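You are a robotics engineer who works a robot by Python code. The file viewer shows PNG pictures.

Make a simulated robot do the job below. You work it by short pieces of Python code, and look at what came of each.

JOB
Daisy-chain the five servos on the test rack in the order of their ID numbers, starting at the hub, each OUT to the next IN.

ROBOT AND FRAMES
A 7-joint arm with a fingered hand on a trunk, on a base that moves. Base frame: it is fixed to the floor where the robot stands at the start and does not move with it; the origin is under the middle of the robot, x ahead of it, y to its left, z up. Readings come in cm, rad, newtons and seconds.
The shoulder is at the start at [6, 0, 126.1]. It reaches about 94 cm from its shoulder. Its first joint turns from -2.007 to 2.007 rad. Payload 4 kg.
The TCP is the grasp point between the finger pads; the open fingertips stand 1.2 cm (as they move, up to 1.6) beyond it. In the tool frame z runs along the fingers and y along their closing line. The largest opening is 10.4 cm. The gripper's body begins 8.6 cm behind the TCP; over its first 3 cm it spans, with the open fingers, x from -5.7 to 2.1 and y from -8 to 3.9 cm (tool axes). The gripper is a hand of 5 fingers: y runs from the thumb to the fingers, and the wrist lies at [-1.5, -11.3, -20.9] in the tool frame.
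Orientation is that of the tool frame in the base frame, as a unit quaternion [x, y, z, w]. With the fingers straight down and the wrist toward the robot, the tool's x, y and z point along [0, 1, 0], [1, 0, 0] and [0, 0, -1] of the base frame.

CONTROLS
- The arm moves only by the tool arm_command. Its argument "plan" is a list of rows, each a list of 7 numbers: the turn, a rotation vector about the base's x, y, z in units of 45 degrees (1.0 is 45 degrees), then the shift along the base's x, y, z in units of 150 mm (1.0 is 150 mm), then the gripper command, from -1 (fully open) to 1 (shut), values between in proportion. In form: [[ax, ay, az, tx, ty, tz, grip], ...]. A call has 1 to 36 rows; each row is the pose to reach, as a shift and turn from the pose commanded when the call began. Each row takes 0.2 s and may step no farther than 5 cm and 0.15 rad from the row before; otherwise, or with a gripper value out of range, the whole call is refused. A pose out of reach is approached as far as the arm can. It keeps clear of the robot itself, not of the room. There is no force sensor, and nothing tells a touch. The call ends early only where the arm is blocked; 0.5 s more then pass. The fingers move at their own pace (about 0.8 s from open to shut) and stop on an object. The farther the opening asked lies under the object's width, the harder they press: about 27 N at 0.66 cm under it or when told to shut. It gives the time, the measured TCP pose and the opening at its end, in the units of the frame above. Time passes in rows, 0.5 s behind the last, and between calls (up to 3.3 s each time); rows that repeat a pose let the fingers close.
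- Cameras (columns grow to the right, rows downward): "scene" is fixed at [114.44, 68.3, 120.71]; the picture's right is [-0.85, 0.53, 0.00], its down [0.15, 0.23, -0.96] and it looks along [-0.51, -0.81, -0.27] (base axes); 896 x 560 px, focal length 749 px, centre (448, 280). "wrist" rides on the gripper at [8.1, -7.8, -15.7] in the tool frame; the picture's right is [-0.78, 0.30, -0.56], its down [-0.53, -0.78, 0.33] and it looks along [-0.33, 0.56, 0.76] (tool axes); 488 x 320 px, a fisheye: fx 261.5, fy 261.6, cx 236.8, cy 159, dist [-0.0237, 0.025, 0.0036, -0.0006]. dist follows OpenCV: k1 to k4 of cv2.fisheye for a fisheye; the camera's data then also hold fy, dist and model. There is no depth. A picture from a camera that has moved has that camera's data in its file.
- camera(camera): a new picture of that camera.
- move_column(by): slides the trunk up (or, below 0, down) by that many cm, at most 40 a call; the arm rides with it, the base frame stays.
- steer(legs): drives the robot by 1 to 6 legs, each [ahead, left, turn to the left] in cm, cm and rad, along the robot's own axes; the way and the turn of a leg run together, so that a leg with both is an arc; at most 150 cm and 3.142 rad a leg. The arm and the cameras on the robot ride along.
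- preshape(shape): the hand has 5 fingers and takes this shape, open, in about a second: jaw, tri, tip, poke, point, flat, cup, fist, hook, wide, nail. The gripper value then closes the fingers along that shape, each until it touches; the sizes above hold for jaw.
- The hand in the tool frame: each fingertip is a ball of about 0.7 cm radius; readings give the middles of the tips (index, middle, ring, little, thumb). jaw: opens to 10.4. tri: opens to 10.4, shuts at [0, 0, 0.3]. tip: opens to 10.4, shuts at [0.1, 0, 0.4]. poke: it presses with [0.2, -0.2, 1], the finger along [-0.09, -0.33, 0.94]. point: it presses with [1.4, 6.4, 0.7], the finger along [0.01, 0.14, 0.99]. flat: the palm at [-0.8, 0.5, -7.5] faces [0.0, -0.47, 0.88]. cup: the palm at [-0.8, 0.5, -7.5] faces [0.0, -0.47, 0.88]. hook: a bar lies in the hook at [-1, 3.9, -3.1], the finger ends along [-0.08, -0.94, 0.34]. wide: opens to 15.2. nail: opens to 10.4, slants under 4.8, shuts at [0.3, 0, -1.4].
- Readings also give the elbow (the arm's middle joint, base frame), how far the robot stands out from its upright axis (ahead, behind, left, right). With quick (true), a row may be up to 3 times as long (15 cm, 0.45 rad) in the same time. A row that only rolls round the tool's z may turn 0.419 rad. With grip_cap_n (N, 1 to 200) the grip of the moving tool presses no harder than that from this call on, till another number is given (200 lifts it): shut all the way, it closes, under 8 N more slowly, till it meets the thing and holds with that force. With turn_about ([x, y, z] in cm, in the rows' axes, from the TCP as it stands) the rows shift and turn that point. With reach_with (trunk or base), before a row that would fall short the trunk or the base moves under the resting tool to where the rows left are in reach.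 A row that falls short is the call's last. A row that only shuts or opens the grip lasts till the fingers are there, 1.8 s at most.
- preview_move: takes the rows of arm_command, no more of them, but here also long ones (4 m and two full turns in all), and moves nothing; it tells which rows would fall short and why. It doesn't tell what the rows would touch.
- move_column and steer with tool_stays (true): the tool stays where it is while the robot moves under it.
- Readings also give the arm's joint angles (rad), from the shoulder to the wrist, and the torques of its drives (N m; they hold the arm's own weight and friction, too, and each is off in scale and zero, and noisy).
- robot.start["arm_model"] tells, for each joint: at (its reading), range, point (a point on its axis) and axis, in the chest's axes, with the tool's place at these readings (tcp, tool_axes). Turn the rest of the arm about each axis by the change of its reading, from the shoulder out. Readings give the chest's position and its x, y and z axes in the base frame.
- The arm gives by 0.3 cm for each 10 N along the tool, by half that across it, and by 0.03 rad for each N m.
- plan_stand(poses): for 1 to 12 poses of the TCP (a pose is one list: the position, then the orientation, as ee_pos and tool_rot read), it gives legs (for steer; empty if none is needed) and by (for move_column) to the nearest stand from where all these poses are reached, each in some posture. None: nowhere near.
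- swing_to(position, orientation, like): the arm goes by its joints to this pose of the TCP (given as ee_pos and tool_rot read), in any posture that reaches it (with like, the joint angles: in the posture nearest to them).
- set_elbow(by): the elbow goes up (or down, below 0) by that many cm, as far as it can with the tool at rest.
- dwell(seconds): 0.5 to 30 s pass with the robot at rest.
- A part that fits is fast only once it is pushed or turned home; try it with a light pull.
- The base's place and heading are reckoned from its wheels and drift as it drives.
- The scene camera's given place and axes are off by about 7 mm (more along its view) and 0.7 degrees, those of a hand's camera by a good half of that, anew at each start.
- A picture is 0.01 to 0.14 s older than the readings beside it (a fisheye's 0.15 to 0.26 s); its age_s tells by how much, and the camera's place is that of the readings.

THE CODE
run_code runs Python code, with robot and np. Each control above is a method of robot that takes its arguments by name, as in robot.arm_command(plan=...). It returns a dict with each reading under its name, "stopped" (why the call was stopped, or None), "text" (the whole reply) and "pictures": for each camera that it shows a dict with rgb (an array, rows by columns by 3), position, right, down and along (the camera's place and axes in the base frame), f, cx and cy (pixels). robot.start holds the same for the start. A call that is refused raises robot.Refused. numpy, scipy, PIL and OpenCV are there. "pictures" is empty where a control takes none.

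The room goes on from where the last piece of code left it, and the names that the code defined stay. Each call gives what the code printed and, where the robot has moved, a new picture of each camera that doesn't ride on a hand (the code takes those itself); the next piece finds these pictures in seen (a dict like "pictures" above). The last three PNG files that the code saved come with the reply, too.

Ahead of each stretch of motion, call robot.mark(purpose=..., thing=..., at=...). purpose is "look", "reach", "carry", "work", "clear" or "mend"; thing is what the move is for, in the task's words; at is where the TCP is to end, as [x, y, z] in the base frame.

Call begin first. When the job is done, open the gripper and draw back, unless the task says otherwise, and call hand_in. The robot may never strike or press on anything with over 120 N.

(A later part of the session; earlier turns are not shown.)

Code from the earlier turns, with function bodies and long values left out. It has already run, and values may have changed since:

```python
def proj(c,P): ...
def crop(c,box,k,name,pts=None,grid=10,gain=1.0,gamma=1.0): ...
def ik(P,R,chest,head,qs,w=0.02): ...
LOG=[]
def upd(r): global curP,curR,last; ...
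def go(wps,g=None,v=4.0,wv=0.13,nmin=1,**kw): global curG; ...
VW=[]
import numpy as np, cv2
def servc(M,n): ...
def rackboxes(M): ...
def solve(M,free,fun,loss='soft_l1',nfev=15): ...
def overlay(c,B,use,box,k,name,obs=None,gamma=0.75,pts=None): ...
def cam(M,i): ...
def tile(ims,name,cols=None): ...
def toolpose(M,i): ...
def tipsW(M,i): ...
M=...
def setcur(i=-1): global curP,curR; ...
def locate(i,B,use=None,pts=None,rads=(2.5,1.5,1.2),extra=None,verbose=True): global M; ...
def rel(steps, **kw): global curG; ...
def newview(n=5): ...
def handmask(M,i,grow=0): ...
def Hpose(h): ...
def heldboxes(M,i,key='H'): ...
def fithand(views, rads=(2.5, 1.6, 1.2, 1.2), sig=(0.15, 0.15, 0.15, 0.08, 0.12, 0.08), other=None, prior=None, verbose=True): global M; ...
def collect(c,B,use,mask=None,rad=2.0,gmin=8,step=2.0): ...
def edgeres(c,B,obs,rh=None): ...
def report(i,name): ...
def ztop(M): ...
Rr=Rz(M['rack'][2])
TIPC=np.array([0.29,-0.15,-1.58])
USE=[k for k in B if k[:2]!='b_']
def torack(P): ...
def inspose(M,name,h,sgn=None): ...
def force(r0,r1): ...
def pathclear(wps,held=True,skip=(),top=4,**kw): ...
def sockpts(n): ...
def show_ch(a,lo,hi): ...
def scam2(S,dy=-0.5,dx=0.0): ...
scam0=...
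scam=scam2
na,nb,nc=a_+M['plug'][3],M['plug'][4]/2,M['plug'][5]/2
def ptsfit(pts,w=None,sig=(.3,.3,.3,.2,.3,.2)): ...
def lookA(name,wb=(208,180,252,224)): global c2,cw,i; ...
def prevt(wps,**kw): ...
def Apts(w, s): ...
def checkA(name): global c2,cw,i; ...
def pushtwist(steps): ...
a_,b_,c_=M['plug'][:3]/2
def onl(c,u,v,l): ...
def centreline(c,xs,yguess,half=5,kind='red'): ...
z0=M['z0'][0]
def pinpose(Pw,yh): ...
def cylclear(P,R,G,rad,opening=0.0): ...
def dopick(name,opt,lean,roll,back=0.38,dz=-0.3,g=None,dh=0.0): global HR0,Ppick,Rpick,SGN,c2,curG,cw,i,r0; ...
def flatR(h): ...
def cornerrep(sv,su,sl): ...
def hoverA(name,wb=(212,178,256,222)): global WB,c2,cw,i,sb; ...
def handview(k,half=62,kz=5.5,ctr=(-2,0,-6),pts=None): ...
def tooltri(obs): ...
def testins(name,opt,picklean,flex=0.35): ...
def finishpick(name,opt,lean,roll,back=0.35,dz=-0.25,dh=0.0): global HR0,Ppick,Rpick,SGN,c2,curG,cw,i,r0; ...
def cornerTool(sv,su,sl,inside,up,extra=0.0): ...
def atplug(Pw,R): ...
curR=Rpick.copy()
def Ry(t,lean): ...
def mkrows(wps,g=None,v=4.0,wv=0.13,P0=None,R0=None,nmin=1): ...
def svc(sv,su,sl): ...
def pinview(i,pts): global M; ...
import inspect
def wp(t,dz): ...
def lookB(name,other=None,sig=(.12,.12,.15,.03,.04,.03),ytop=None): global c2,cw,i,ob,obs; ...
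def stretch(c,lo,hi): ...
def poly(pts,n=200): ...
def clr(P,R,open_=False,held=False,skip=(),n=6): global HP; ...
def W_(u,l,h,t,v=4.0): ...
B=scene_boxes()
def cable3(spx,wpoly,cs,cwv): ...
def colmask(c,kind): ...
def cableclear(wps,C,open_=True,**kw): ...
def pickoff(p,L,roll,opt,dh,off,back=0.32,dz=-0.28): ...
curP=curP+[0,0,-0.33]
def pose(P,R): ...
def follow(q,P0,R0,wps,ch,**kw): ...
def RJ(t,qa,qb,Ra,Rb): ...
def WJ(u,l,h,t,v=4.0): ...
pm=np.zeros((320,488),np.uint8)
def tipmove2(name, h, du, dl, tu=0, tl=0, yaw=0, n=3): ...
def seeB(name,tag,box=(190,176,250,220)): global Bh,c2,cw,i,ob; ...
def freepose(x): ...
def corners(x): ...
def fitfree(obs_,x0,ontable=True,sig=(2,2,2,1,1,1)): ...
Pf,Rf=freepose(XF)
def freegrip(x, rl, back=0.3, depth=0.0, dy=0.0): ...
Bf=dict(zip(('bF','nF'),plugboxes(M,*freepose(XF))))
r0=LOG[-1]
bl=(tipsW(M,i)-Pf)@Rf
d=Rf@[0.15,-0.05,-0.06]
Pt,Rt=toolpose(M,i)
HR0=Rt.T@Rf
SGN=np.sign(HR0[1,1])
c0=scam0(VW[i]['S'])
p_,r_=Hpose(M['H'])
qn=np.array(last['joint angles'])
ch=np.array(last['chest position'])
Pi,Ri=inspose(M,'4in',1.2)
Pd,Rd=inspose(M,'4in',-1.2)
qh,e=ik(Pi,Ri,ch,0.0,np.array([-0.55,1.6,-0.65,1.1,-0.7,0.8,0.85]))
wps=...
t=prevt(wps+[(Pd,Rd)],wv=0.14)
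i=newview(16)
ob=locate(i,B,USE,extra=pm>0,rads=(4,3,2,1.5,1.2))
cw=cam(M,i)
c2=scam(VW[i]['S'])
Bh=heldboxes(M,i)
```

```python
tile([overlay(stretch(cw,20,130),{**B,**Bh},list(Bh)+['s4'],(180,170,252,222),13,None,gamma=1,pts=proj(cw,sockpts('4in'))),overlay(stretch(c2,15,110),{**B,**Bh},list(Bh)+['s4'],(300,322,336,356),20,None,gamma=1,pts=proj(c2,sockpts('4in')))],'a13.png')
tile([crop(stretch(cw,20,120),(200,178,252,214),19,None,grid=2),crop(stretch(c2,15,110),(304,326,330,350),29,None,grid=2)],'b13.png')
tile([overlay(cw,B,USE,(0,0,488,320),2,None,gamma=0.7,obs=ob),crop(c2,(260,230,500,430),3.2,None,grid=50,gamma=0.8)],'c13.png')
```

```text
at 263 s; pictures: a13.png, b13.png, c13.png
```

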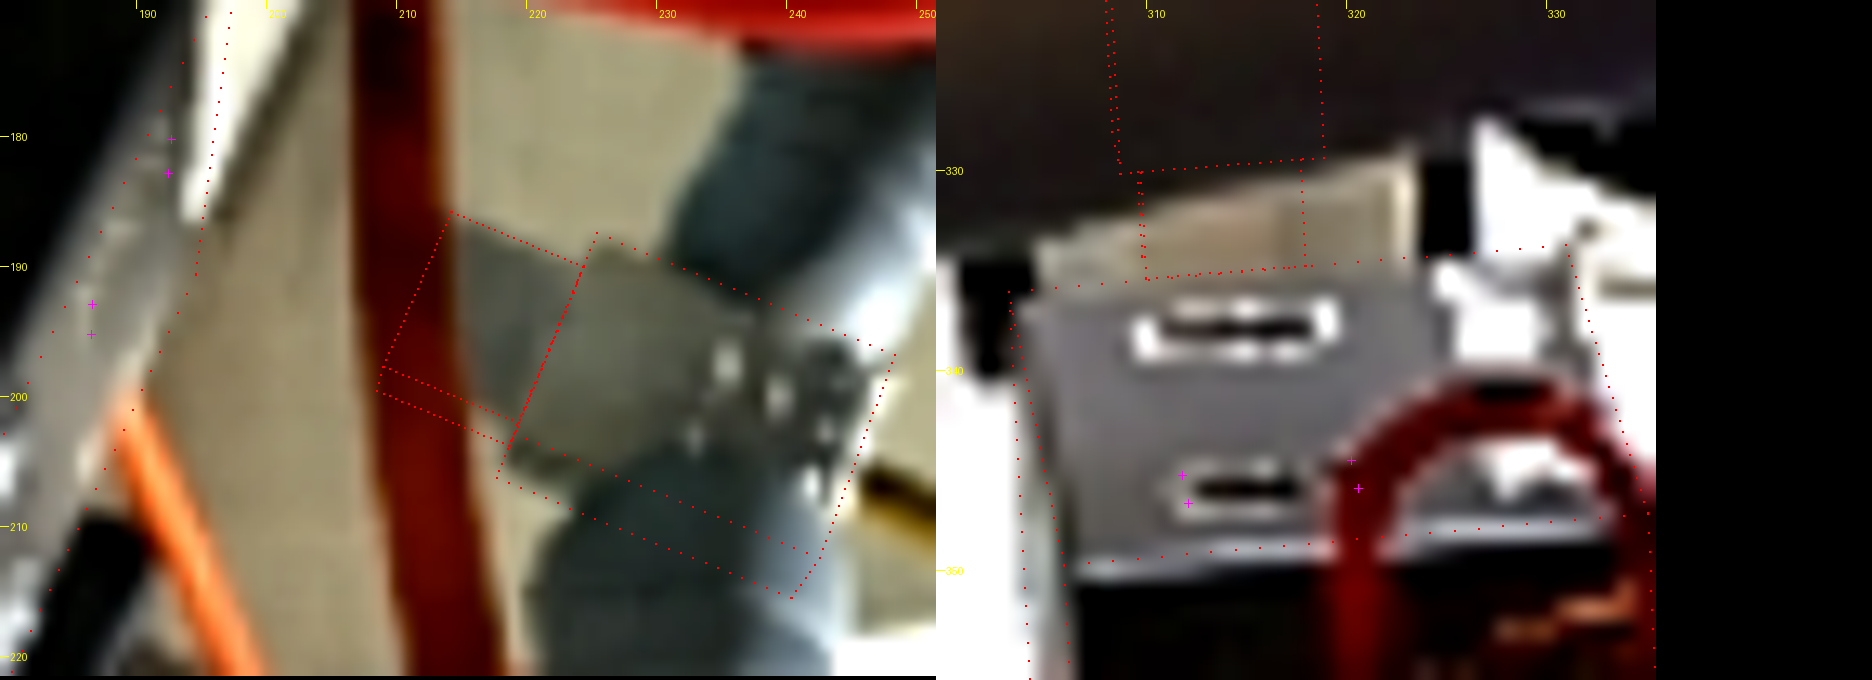

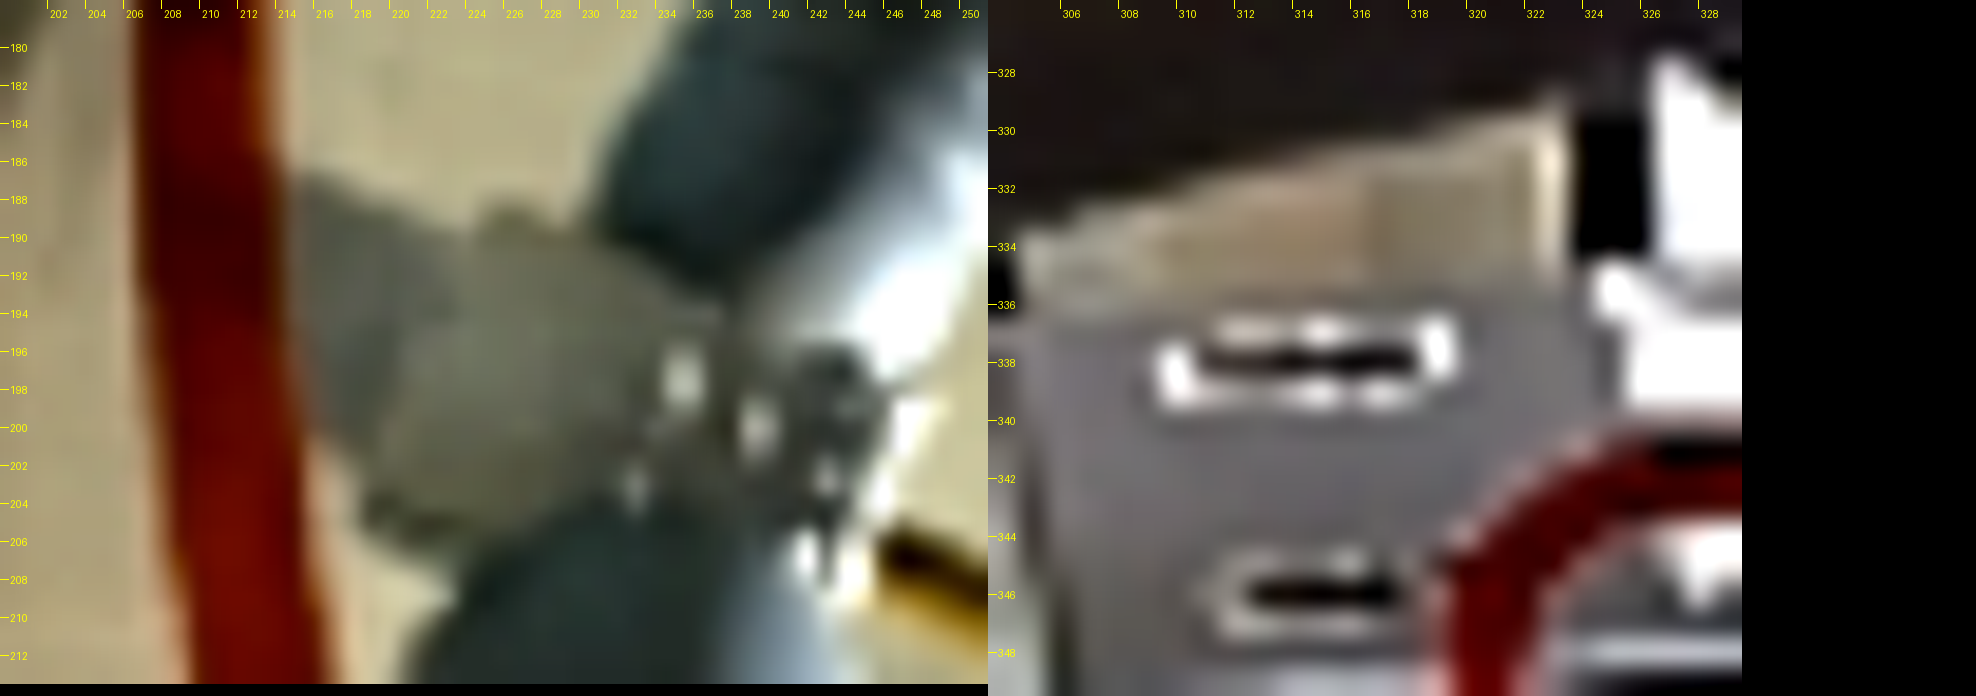

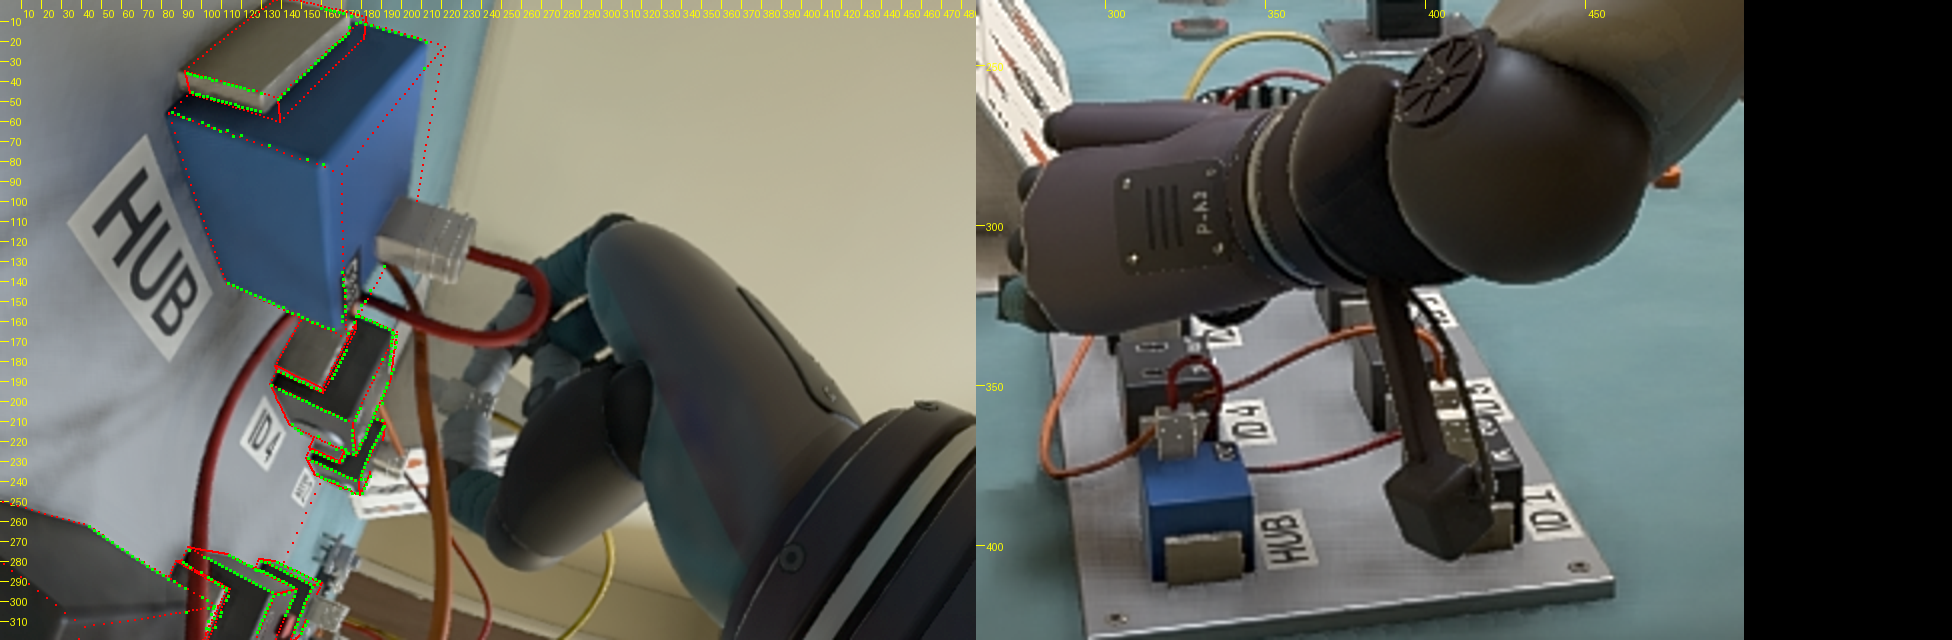

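```python
M['v%d'%i]=np.zeros(6); cw=cam(M,i)
ims=[overlay(cw,B,USE+['b_hub'],(70,0,240,260),4,None,gamma=0.6),crop(cw,(70,0,240,260),4,None,gamma=0.6)]
tile(ims,'a14.png')
print(M['serv'],M['plate'],ztop(M)-z0)
```

```text
[3.345 4.596 2.872] [16.802 31.772  0.657] 3.5685423876283693
at 263 s; pictures: a14.png
```

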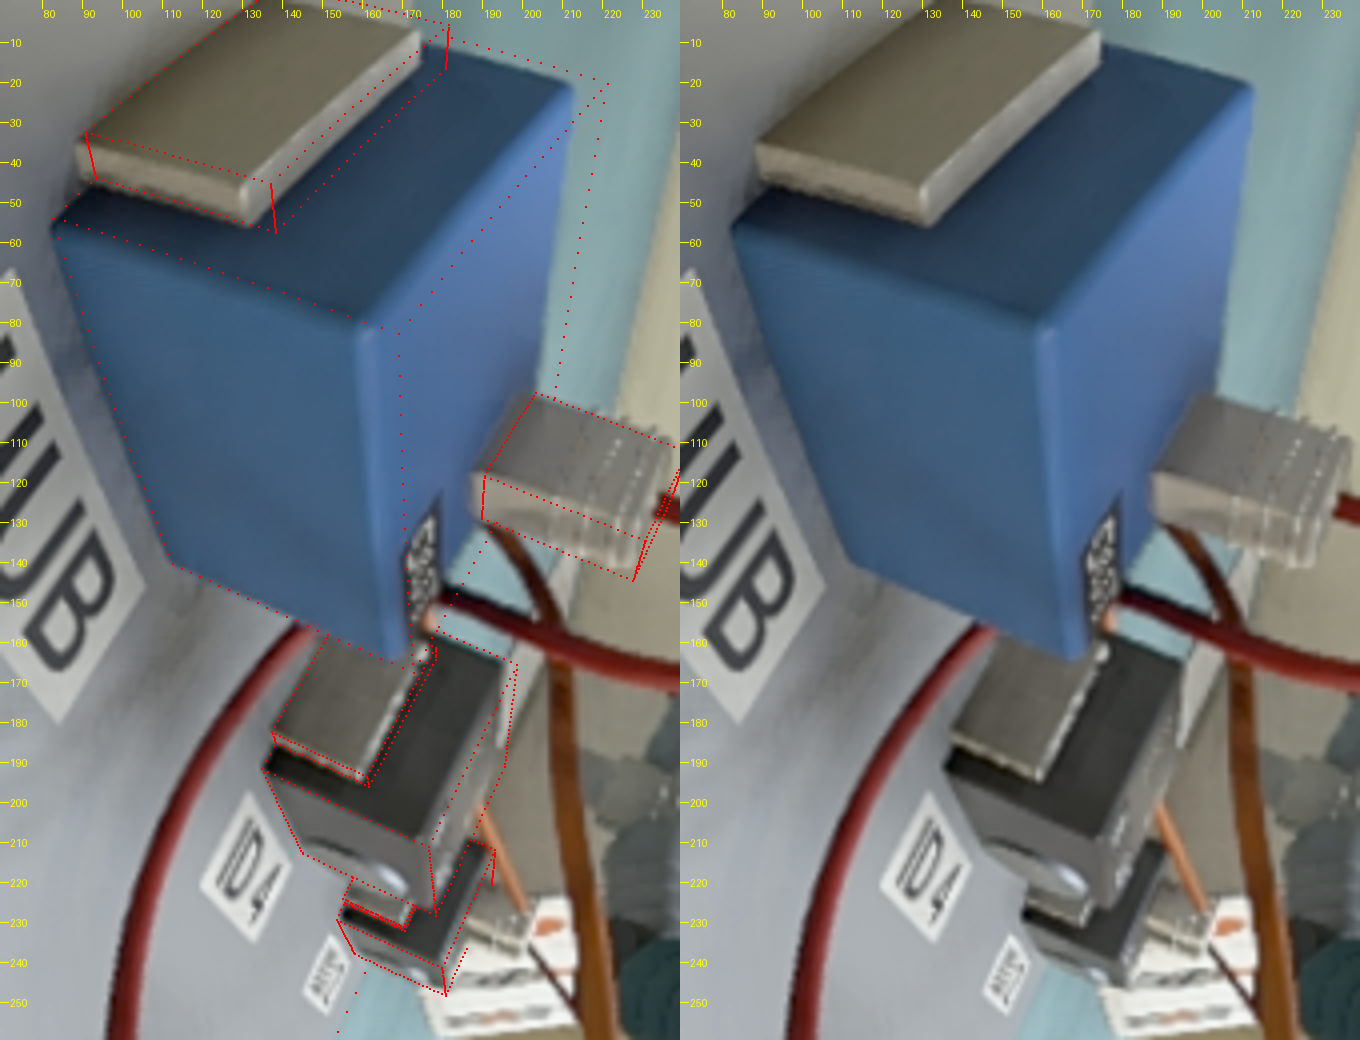

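```python
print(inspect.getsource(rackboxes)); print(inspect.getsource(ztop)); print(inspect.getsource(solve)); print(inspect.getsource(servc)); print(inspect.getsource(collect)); print(M['brk'],M['lay'])
```

```text
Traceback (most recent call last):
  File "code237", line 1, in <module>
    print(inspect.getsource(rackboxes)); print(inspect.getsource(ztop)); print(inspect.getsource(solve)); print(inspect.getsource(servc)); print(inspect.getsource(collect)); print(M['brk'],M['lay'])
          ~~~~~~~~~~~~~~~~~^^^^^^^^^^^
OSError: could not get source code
at 263 s; pictures: none, as the robot has not moved
```

```python
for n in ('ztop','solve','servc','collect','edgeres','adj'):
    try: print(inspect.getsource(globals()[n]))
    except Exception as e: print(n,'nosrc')
print(M['brk'],M['lay'],M['z0'],M['sock'])
for n in ('plate','shub','khub1','s4','k41','b_hub'): print(n,torack(B[n][0]),B[n][2] if len(B[n])>2 else B[n][1])
```

```text
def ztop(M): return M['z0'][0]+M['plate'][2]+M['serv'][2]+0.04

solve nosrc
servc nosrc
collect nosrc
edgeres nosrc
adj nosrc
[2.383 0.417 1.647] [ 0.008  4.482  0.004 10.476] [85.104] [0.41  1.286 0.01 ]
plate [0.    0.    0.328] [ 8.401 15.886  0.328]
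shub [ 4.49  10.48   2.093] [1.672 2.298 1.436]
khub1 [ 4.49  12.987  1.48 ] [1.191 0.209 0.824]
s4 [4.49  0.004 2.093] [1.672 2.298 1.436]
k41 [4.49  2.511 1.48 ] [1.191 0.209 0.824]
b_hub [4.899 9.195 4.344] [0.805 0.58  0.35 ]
at 263 s; pictures: none, as the robot has not moved
```

```python
def fixboxes(Bq,dp):
    o=dict(Bq)
    for n,b in Bq.items():
        if n[0] in 'sk' and not n.startswith('b_'):
            o[n]=(b[0]+[0,0,dp/2],b[1],np.array(b[2])-[0,0,dp/2])
        elif n=='plate': o[n]=(b[0]+[0,0,dp/2],b[1],np.array(b[2])+[0,0,dp/2])
    return o
def tc(sv,su,sl): return svc(sv,su,sl)-[0,0,0.04]
pinview(i,[(tc('hub',-1,1),(160.5,81.0)),(tc('hub',1,1),(213.3,20.3)),(tc('4',1,1),(195.7,164.5)),(tc('4',-1,1),(173.5,209.3)),(tc('2',1,1),(190.5,210.5))])
vpin=M['v%d'%i].copy()
for dp in (0,0.06,0.12,0.18):
    M['v%d'%i]=vpin.copy(); print(dp,end=' '); ob=locate(i,fixboxes(B,dp),USE+['b_hub'],extra=pm>0,rads=(2.5,1.5,1.2)); report(i,'4in')
    vv=M['v187'].copy(); ob=locate(187,fixboxes(B,dp),USE+['b_hub'],extra=pm>0,rads=(2.5,1.5,1.2)); M['v187']=vv
```

```text
res [ 0.   0.2  0.2 -0.2 -0.5 -0.3 -0.4 -0.1  0.7  0.4]
0 view 205 n 610 rms 0.96 corr [ 0.224  0.056 -0.045 -0.003 -0.003  0.007] tool [ 84.304 -11.277  91.631]
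tip - socket (u,l,h) [0.204 0.112 1.547] axis tilt u,l [0.2 0.2] yaw -0.6
view 187 n 552 rms 1.04 corr [ 0.108  0.076  0.085  0.003  0.001 -0.001] tool [ 84.331 -10.767  90.928]
0.06 view 205 n 606 rms 0.96 corr [ 0.222  0.056 -0.045 -0.002 -0.003  0.007] tool [ 84.306 -11.276  91.634]
tip - socket (u,l,h) [0.206 0.113 1.549] axis tilt u,l [0.2 0.2] yaw -0.6
view 187 n 553 rms 1.04 corr [ 0.108  0.077  0.086  0.003  0.001 -0.001] tool [ 84.332 -10.768  90.927]
0.12 view 205 n 601 rms 0.96 corr [ 0.223  0.054 -0.044 -0.003 -0.003  0.007] tool [ 84.306 -11.277  91.633]
tip - socket (u,l,h) [0.206 0.112 1.549] axis tilt u,l [0.2 0.2] yaw -0.6
view 187 n 547 rms 1.02 corr [ 0.107  0.077  0.086  0.003  0.001 -0.001] tool [ 84.331 -10.768  90.927]
0.18 view 205 n 592 rms 0.98 corr [ 0.224  0.054 -0.045 -0.003 -0.003  0.007] tool [ 84.306 -11.276  91.633]
tip - socket (u,l,h) [0.206 0.113 1.549] axis tilt u,l [0.2 0.2] yaw -0.6
view 187 n 544 rms 1.05 corr [ 0.108  0.077  0.086  0.003  0.001 -0.001] tool [ 84.332 -10.768  90.926]
at 263 s; pictures: none, as the robot has not moved
```

```python
M['v%d'%i]=vpin.copy(); ob=locate(i,B,USE+['b_hub'],extra=pm>0,rads=(2.5,1.5,1.2)); cw=cam(M,i)
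mk=handmask(M,i,0).copy(); mk[:,:217]=True
W=[([a_,-b_,c_],(225.3,187.2)),([a_,b_,c_],(219.0,202.2)),([a_,b_,-c_],(218.0,205.8))]
S_=[([na,-nb,nc],(309.0,335.8)),([na,nb,nc],(316.8,335.2))]
pts=[(cw,p,np.array(x),i) for p,x in W]+[(c2,p,np.array(x),i) for p,x in S_]
ptsfit(pts,w=[1,1,1,.6,.6],sig=(.15,.15,.15,.03,.04,.03)); report(i,'4in')
robot.mark(purpose='carry',thing='left plug of the yellow cable to ID4 IN',at=[float(x) for x in inspose(M,'4in',0.3)[0]])
r=tipmove2('4in',0.38,0,0,n=3); r0=LOG[-1]
def relook(name,n=24):
    global i,cw,c2,ob,Bh
    vp=M['v%d'%i].copy(); i=newview(2); i=newview(n); best=None
    for v in (vp,np.zeros(6),vp*0.5):
        M['v%d'%i]=v.copy(); o=locate(i,B,USE+['b_hub'],extra=pm>0,rads=(4,3,2,1.5,1.2),verbose=False)
        rr=edgeres(cam(M,i),B,o); sc=(np.abs(rr)<0.5).sum(); print('score',sc,M['v%d'%i].round(3))
        if best is None or sc>best[0]: best=(sc,M['v%d'%i].copy(),o)
    M['v%d'%i]=best[1]; ob=best[2]; cw=cam(M,i); c2=scam(VW[i]['S']); Bh=heldboxes(M,i); report(i,name); print('cam',torack(cw['position']))
relook('4in')
```

```text
view 205 n 610 rms 0.96 corr [ 0.224  0.056 -0.045 -0.003 -0.003  0.007] tool [ 84.304 -11.277  91.631]
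H [ 0.625 -0.389 -1.618] [-3.   1.6  0.5] res [ 0.1 -0.4 -0.1 -0.  -0.3 -0.1  0.6 -1.3  0.8 -1.2] pinch [-0.285 -0.239 -0.179]
tip - socket (u,l,h) [0.251 0.101 1.535] axis tilt u,l [ 0.4 -0.4] yaw -0.8
shift [-0.251 -0.101 -1.155]
t 264.5 stopped None pos [84.03, -11.44, 90.17] rot [0.685, 0.477, -0.459, 0.305] w 0.32 tips [0.36, 0.67, -1.55] [0.31, -1.31, -1.47]
  q [-0.522, 1.583, -0.642, 1.059, -0.768, 0.901, 0.981] tau [0.15, -21.56, -5.44, -3.17, -0.57, 0.95, -0.05] elbow [56.42, 17.23, 124.83] chest [20.28, 0.2, 125.34]
score 373 [ 0.177  0.197 -0.073  0.001 -0.002  0.011]
score 475 [-0.002  0.089 -0.081 -0.     0.001 -0.001]
score 473 [-0.002  0.089 -0.081 -0.     0.001 -0.001]
tip - socket (u,l,h) [-0.031 -0.045  0.123] axis tilt u,l [ 0.3 -0.6] yaw -0.6
cam [-1.388 17.225  4.534]
at 264 s; pictures: scene
```

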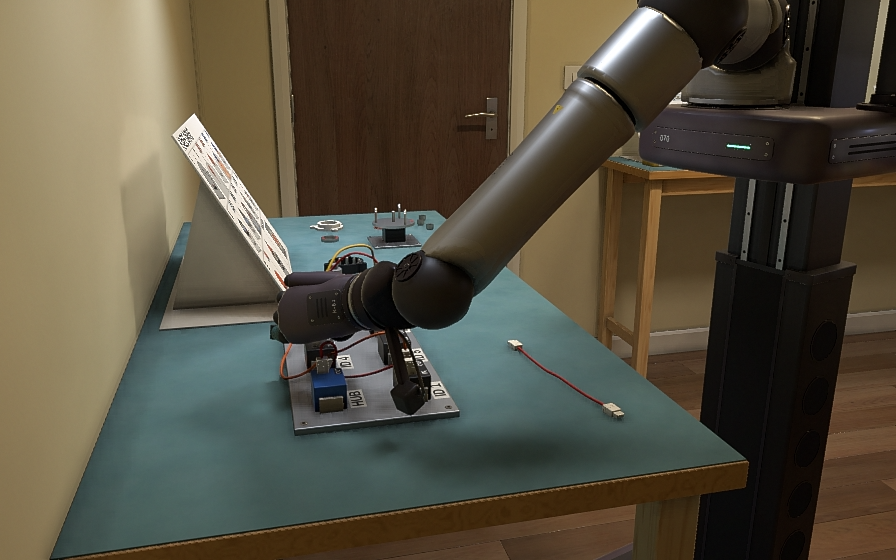

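```python
tile([overlay(stretch(cw,15,130),{**B,**Bh},list(Bh)+['s4'],(186,172,252,222),14,None,gamma=1,pts=proj(cw,sockpts('4in'))),overlay(stretch(c2,15,110),{**B,**Bh},list(Bh)+['s4'],(300,328,336,356),25,None,gamma=1,pts=proj(c2,sockpts('4in')))],'a15.png')
tile([crop(stretch(cw,15,120),(196,178,248,214),19,None,grid=2),crop(stretch(c2,15,100),(304,335,328,353),38,None,grid=1)],'b15.png')
overlay(cw,{**B,**Bh},USE+['b_hub']+list(Bh),(90,0,290,270),4,'c15.png',gamma=0.6,obs=ob)
```

```text
at 264 s; pictures: a15.png, b15.png, c15.png
```

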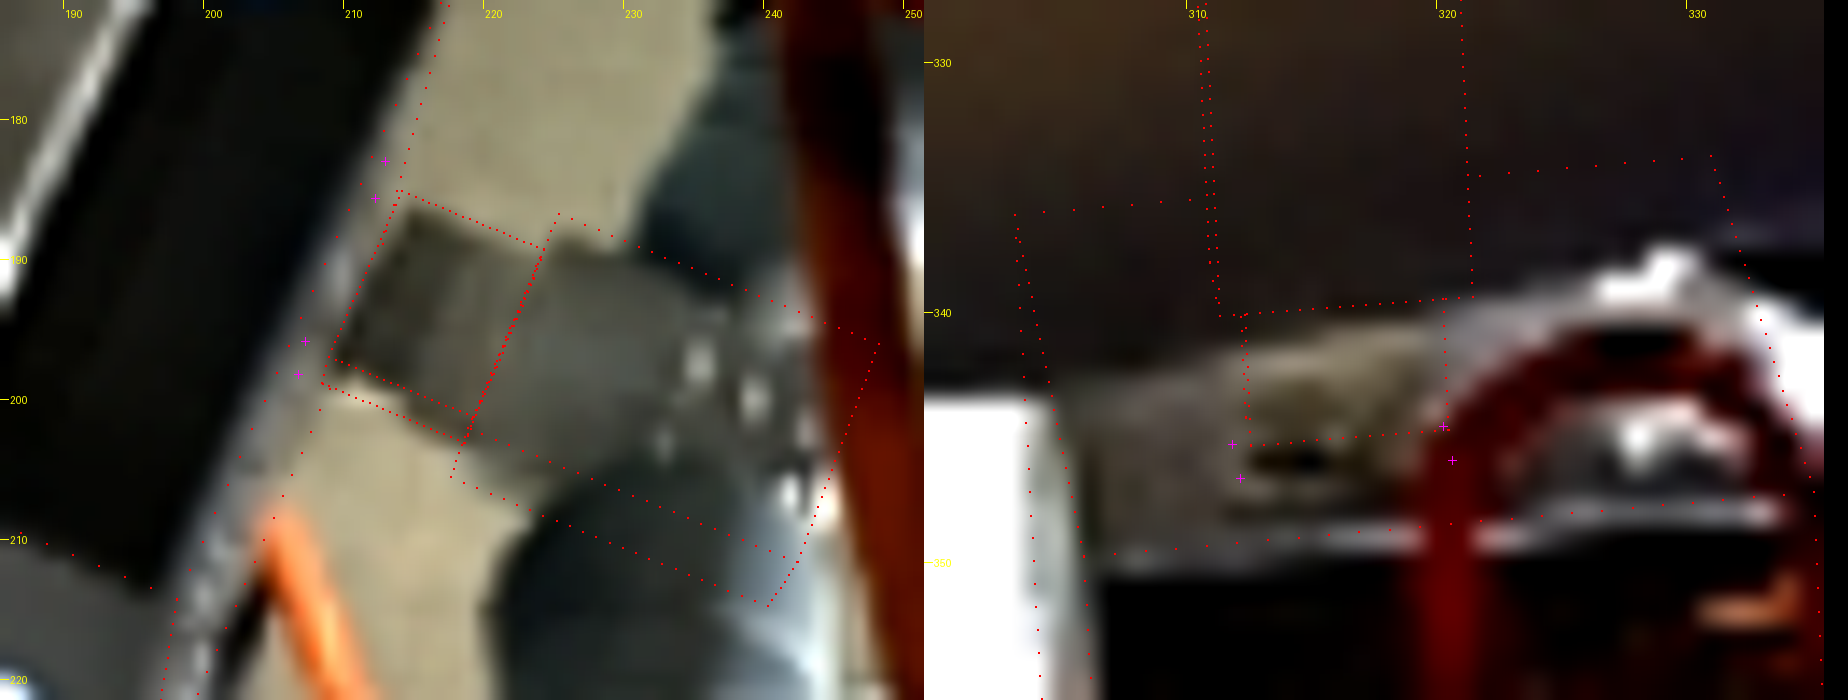

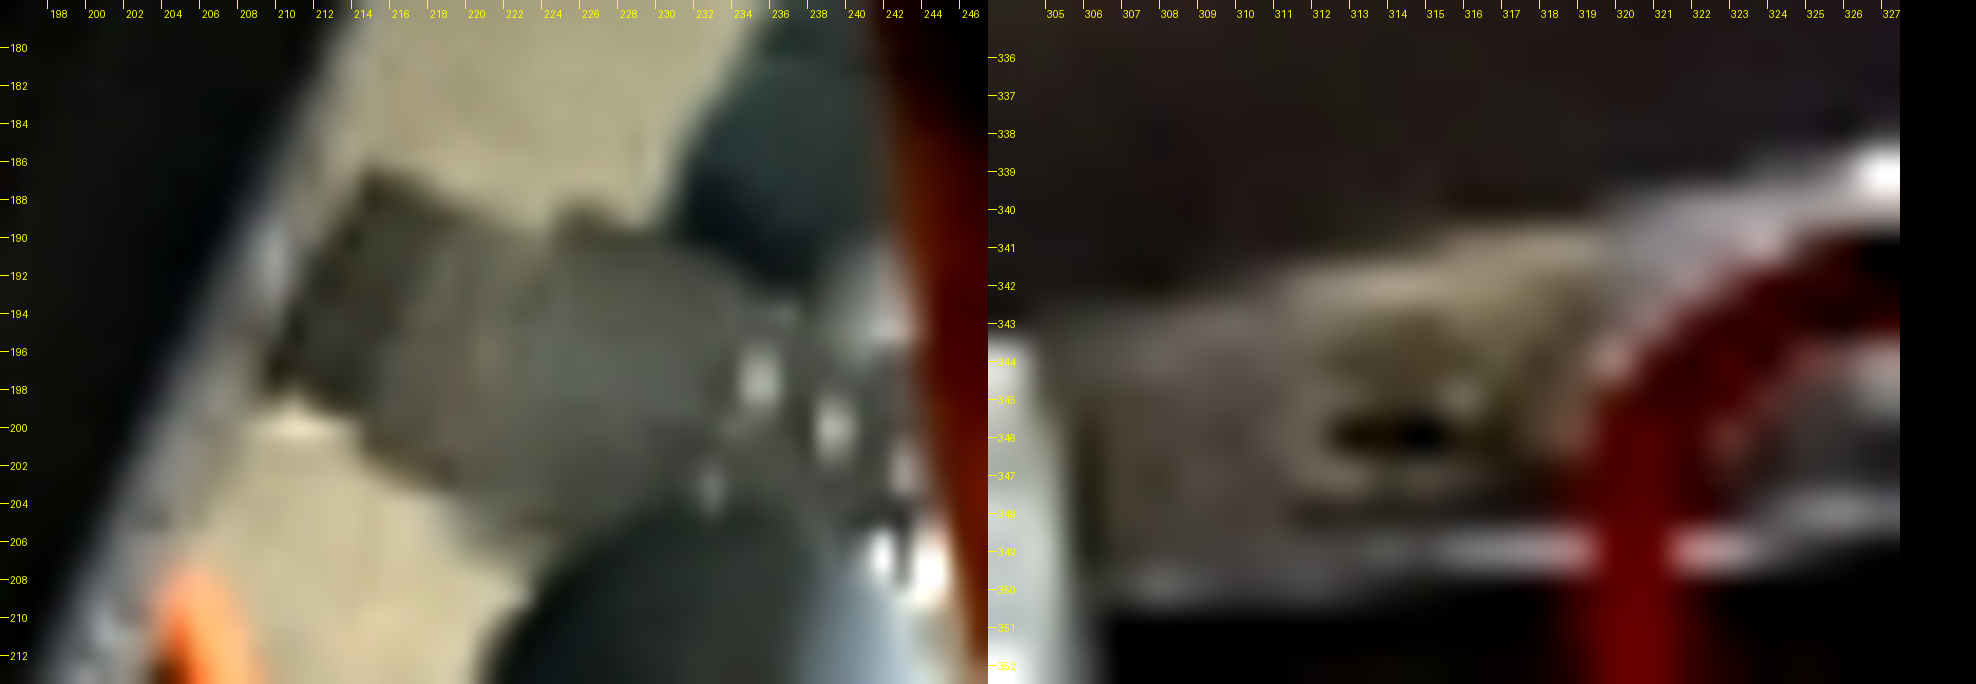

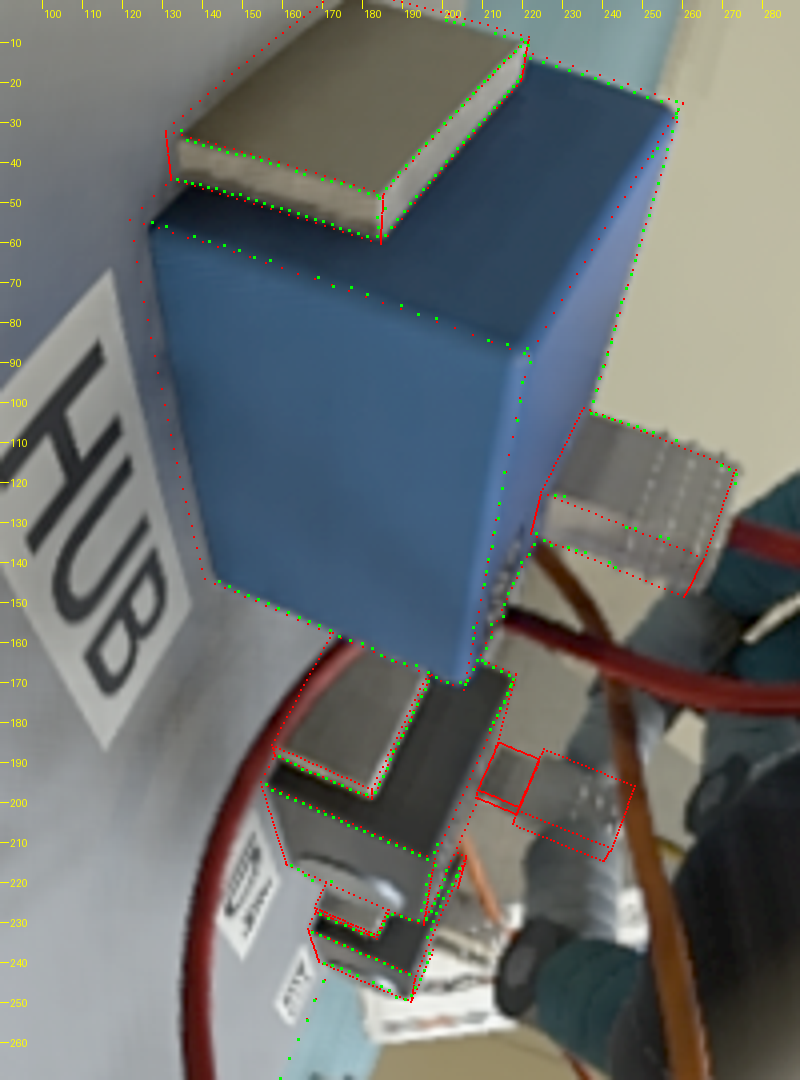

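```python
W=[([na,-nb,nc],(214.5,185.8)),([na,nb,nc],(209.3,197.8)),([na,nb,-nc],(208.7,199.7)),([a_,-b_,c_],(225.3,187.3)),([a_,b_,-c_],(218.0,205.8))]
S_=[([na,-nb,nc],(311.8,344.8)),([na,nb,nc],(319.7,344.1))]
pts=[(cw,p,np.array(x),i) for p,x in W]+[(c2,p,np.array(x),i) for p,x in S_]
ptsfit(pts,w=[1,1,1,1,1,1,1],sig=(.2,.2,.2,.03,.04,.03)); report(i,'4in')
d=Rr@[-0.03,0.26,0]
r=rel([(d*0.8+[0,0,0.03],None,None),(d,None,None)]); r0=LOG[-1]
relook('4in')
g=c2['rgb'].astype(float); print(np.arange(308,324)); print((g[340:347,308:324,0]-g[340:347,308:324,2]).round().astype(int)); print(g[340:348,308:324].mean(2).round().astype(int))
```

```text
H [ 0.53  -0.314 -1.44 ] [-3.1  0.9 -0.1] res [-0.2  0.  -0.1 -0.2  0.1 -0.2  0.  -0.  -0.   0.2  0.2 -0.2  0.2 -0.2] pinch [-0.273 -0.171  0.021]
tip - socket (u,l,h) [ 0.021 -0.268  0.139] axis tilt u,l [-0.1 -1.2] yaw -0.3
t 265.0 stopped None pos [84.17, -11.09, 90.28] rot [0.685, 0.477, -0.459, 0.305] w 0.35 tips [0.4, 0.63, -1.57] [0.16, -1.19, -1.52]
  q [-0.524, 1.585, -0.639, 1.054, -0.766, 0.906, 0.977] tau [-0.78, -21.89, -5.31, -2.5, -0.58, 0.84, -0.02] elbow [56.34, 17.36, 124.88] chest [20.29, 0.2, 125.34]
score 466 [-0.102  0.056  0.086 -0.    -0.    -0.002]
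score 469 [-0.102  0.056  0.086 -0.    -0.    -0.002]
score 471 [-0.103  0.055  0.087 -0.001 -0.    -0.002]
tip - socket (u,l,h) [ 0.049 -0.105  0.096] axis tilt u,l [-0.2 -1.2] yaw -0.2
cam [-1.376 17.381  4.499]
[308 309 310 311 312 313 314 315 316 317 318 319 320 321 322 323]
[[ 3  3  2  2  3  3  2  3  3  3  4  3  3  2  2  3]
 [ 3  2  2  2  3  3  3  4  5  6  7  7  6  3  4  5]
 [ 3  2  3  3  5  6  6  8  9 11 12 12 10  8  8 12]
 [ 3  3  3  4  5  8 10 12 12 14 15 14 14 12 16 20]
 [ 4  3  4  5  7  9 12 12 13 13 14 15 16 20 24 25]
 [ 5  4  4  6  7 10 12 12 12 11 12 15 21 27 27 22]
 [ 5  5  5  6  7  9 10 10  9 10 11 17 26 31 26 15]]
[[22 21 23 23 24 24 24 25 22 23 22 22 21 20 24 26]
 [22 22 23 23 24 24 26 26 24 22 23 26 38 43 84 98]
 [21 22 24 24 27 29 32 35 54 58 66 68 66 63 92 59]
 [22 27 31 39 49 62 70 66 63 60 55 48 57 59 38 15]
 [42 44 48 45 46 49 44 41 48 45 46 33 48 27 10 14]
 [43 42 41 39 51 41 35 37 40 44 39 32 25 14 10 19]
 [36 39 39 44 48 28 26 26 19 23 42 30 15 17 16 46]
 [36 37 36 36 52 51 38 41 33 27 25 25 17 17 19 29]]
at 265 s; pictures: scene
```

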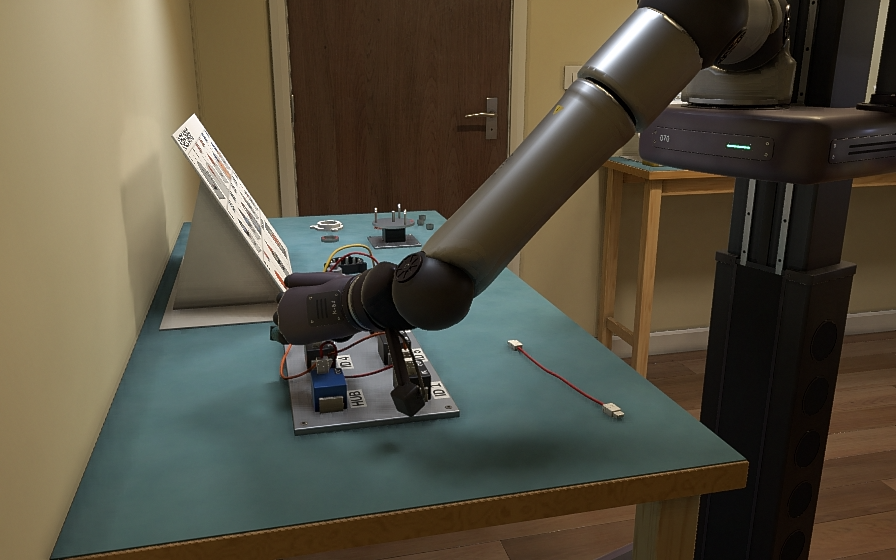

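```python
tile([overlay(stretch(cw,15,130),{**B,**Bh},list(Bh)+['s4'],(192,174,240,212),20,None,gamma=1,pts=proj(cw,sockpts('4in'))),overlay(stretch(c2,15,100),{**B,**Bh},list(Bh)+['s4'],(304,335,328,353),38,None,gamma=1,pts=proj(c2,sockpts('4in')))],'a16.png')
tile([crop(stretch(cw,15,120),(192,174,240,212),20,None,grid=2),crop(stretch(c2,15,100),(304,335,328,353),38,None,grid=1)],'b16.png')
```

```text
at 265 s; pictures: a16.png, b16.png
```

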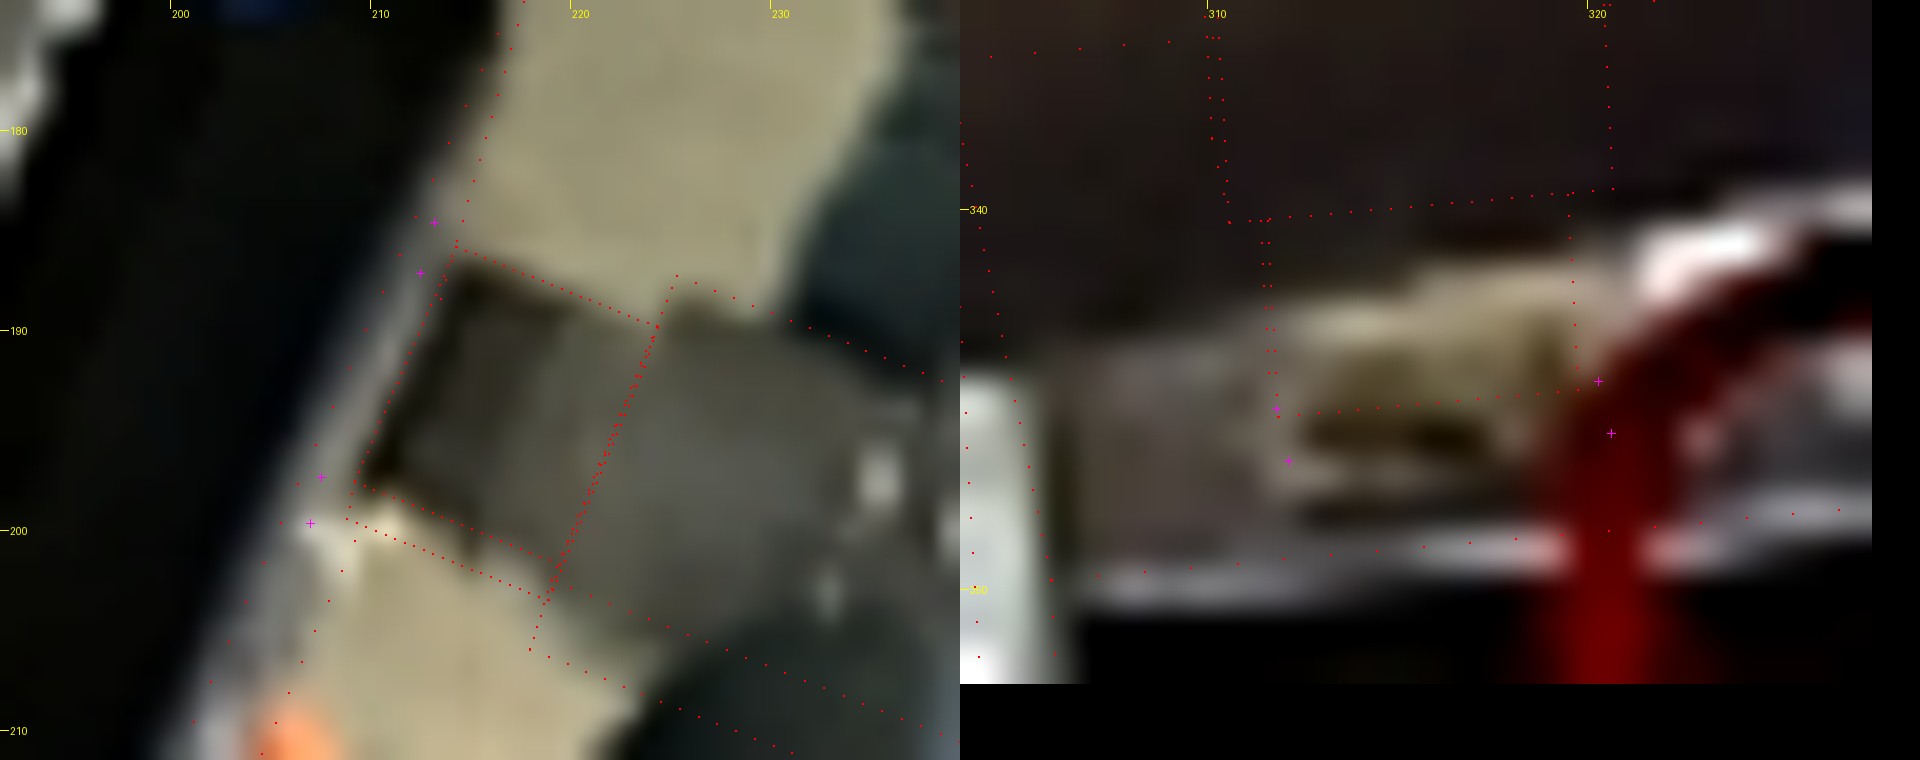

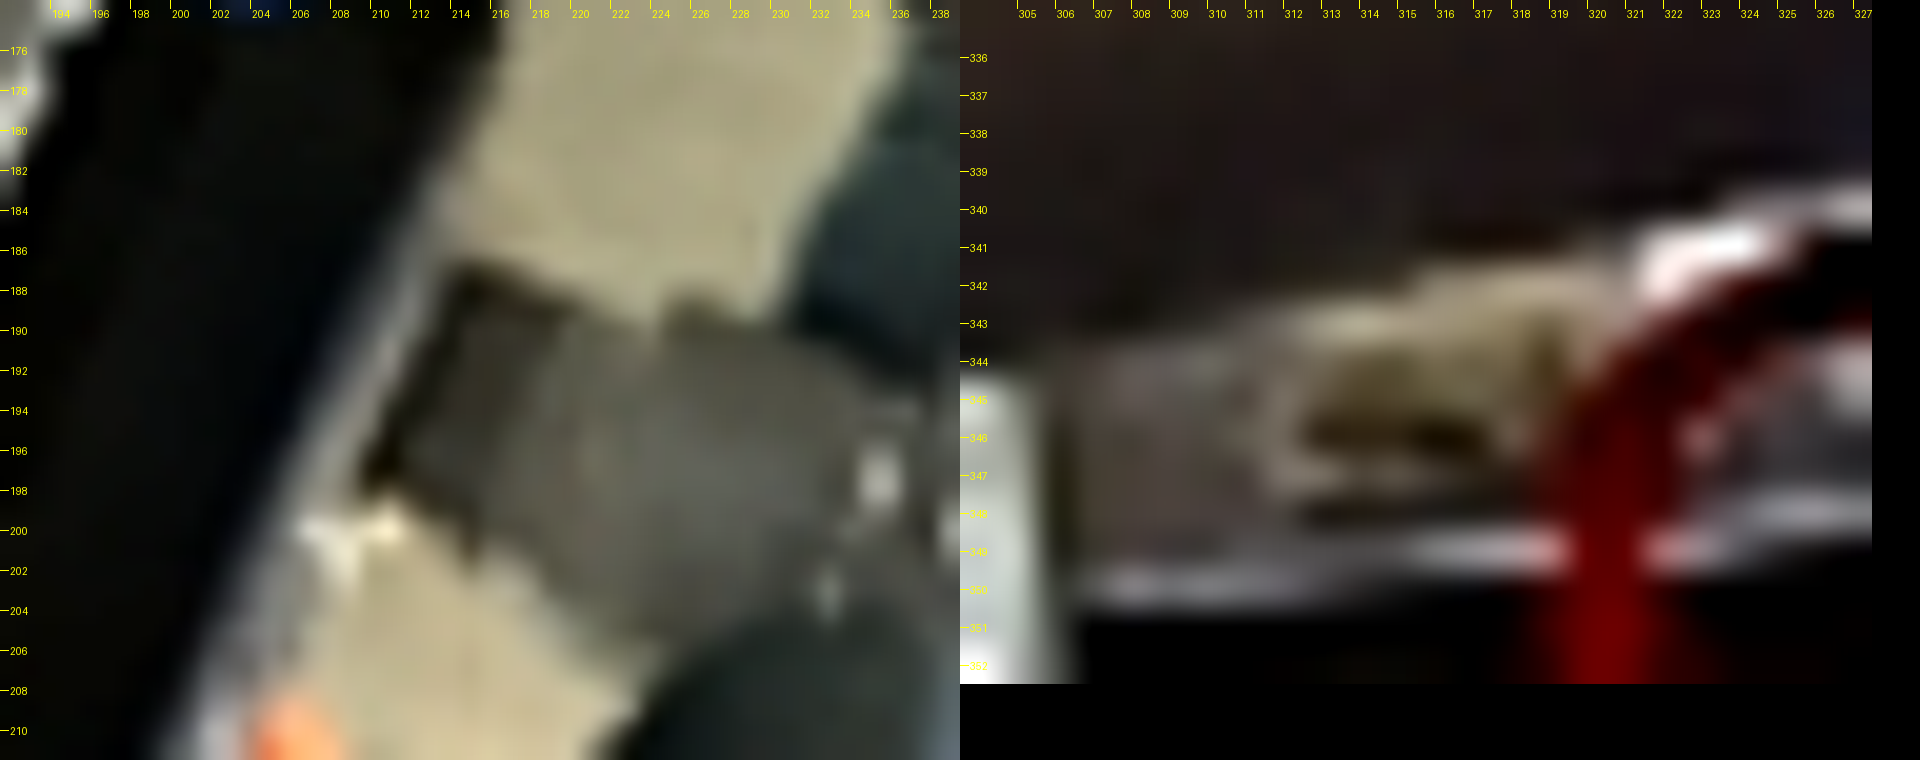

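```python
robot.mark(purpose='work',thing='push the yellow plug into ID4 IN',at=[float(x) for x in inspose(M,'4in',-0.72)[0]])
d=Rr@[-0.02,0.02,0]
r=rel([(d+[0,0,-0.2],None,None),(d+[0,0,-0.42],None,None),(d+[0,0,-0.62],None,None)]); print(force(r0,LOG[-1]))
relook('4in',12)
```

```text
t 266.0 stopped None pos [84.2, -11.1, 89.89] rot [0.685, 0.476, -0.459, 0.306] w 0.33 tips [0.34, 0.67, -1.45] [0.06, -1.16, -1.45]
  q [-0.522, 1.595, -0.639, 1.038, -0.764, 0.911, 0.981] tau [-1.09, -18.48, -1.95, -2.73, 0.37, 0.09, 0.06] elbow [56.34, 17.53, 124.59] chest [20.25, 0.18, 125.35]
(array([-0.379, -0.755,  7.832]), np.float64(7.671408510321636))
score 439 [-0.076  0.015  0.016 -0.001  0.003 -0.002]
score 443 [-0.077  0.015  0.015 -0.001  0.003 -0.002]
score 443 [-0.076  0.015  0.015 -0.001  0.003 -0.002]
tip - socket (u,l,h) [ 0.061  0.068 -0.23 ] axis tilt u,l [-0.  -1.3] yaw -0.2
cam [-1.37  17.552  4.127]
at 266 s; pictures: scene
```

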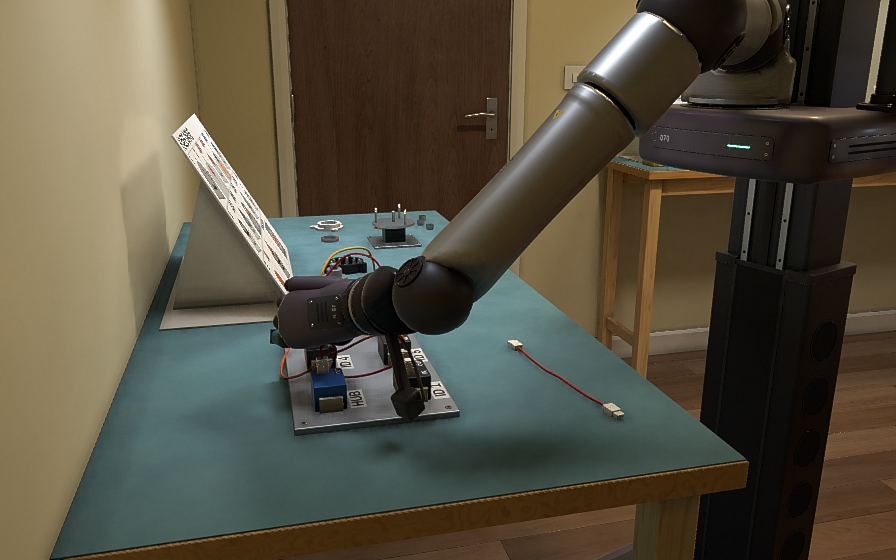

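```python
box=(196,174,252,216)
tile([overlay(stretch(cw,10,130),{**B,**Bh},list(Bh)+['s4'],box,17,None,gamma=0.9,pts=proj(cw,sockpts('4in'))),crop(stretch(cw,10,130),box,17,None,grid=5,gamma=0.9)],'a17.png')
```

```text
at 266 s; pictures: a17.png
```

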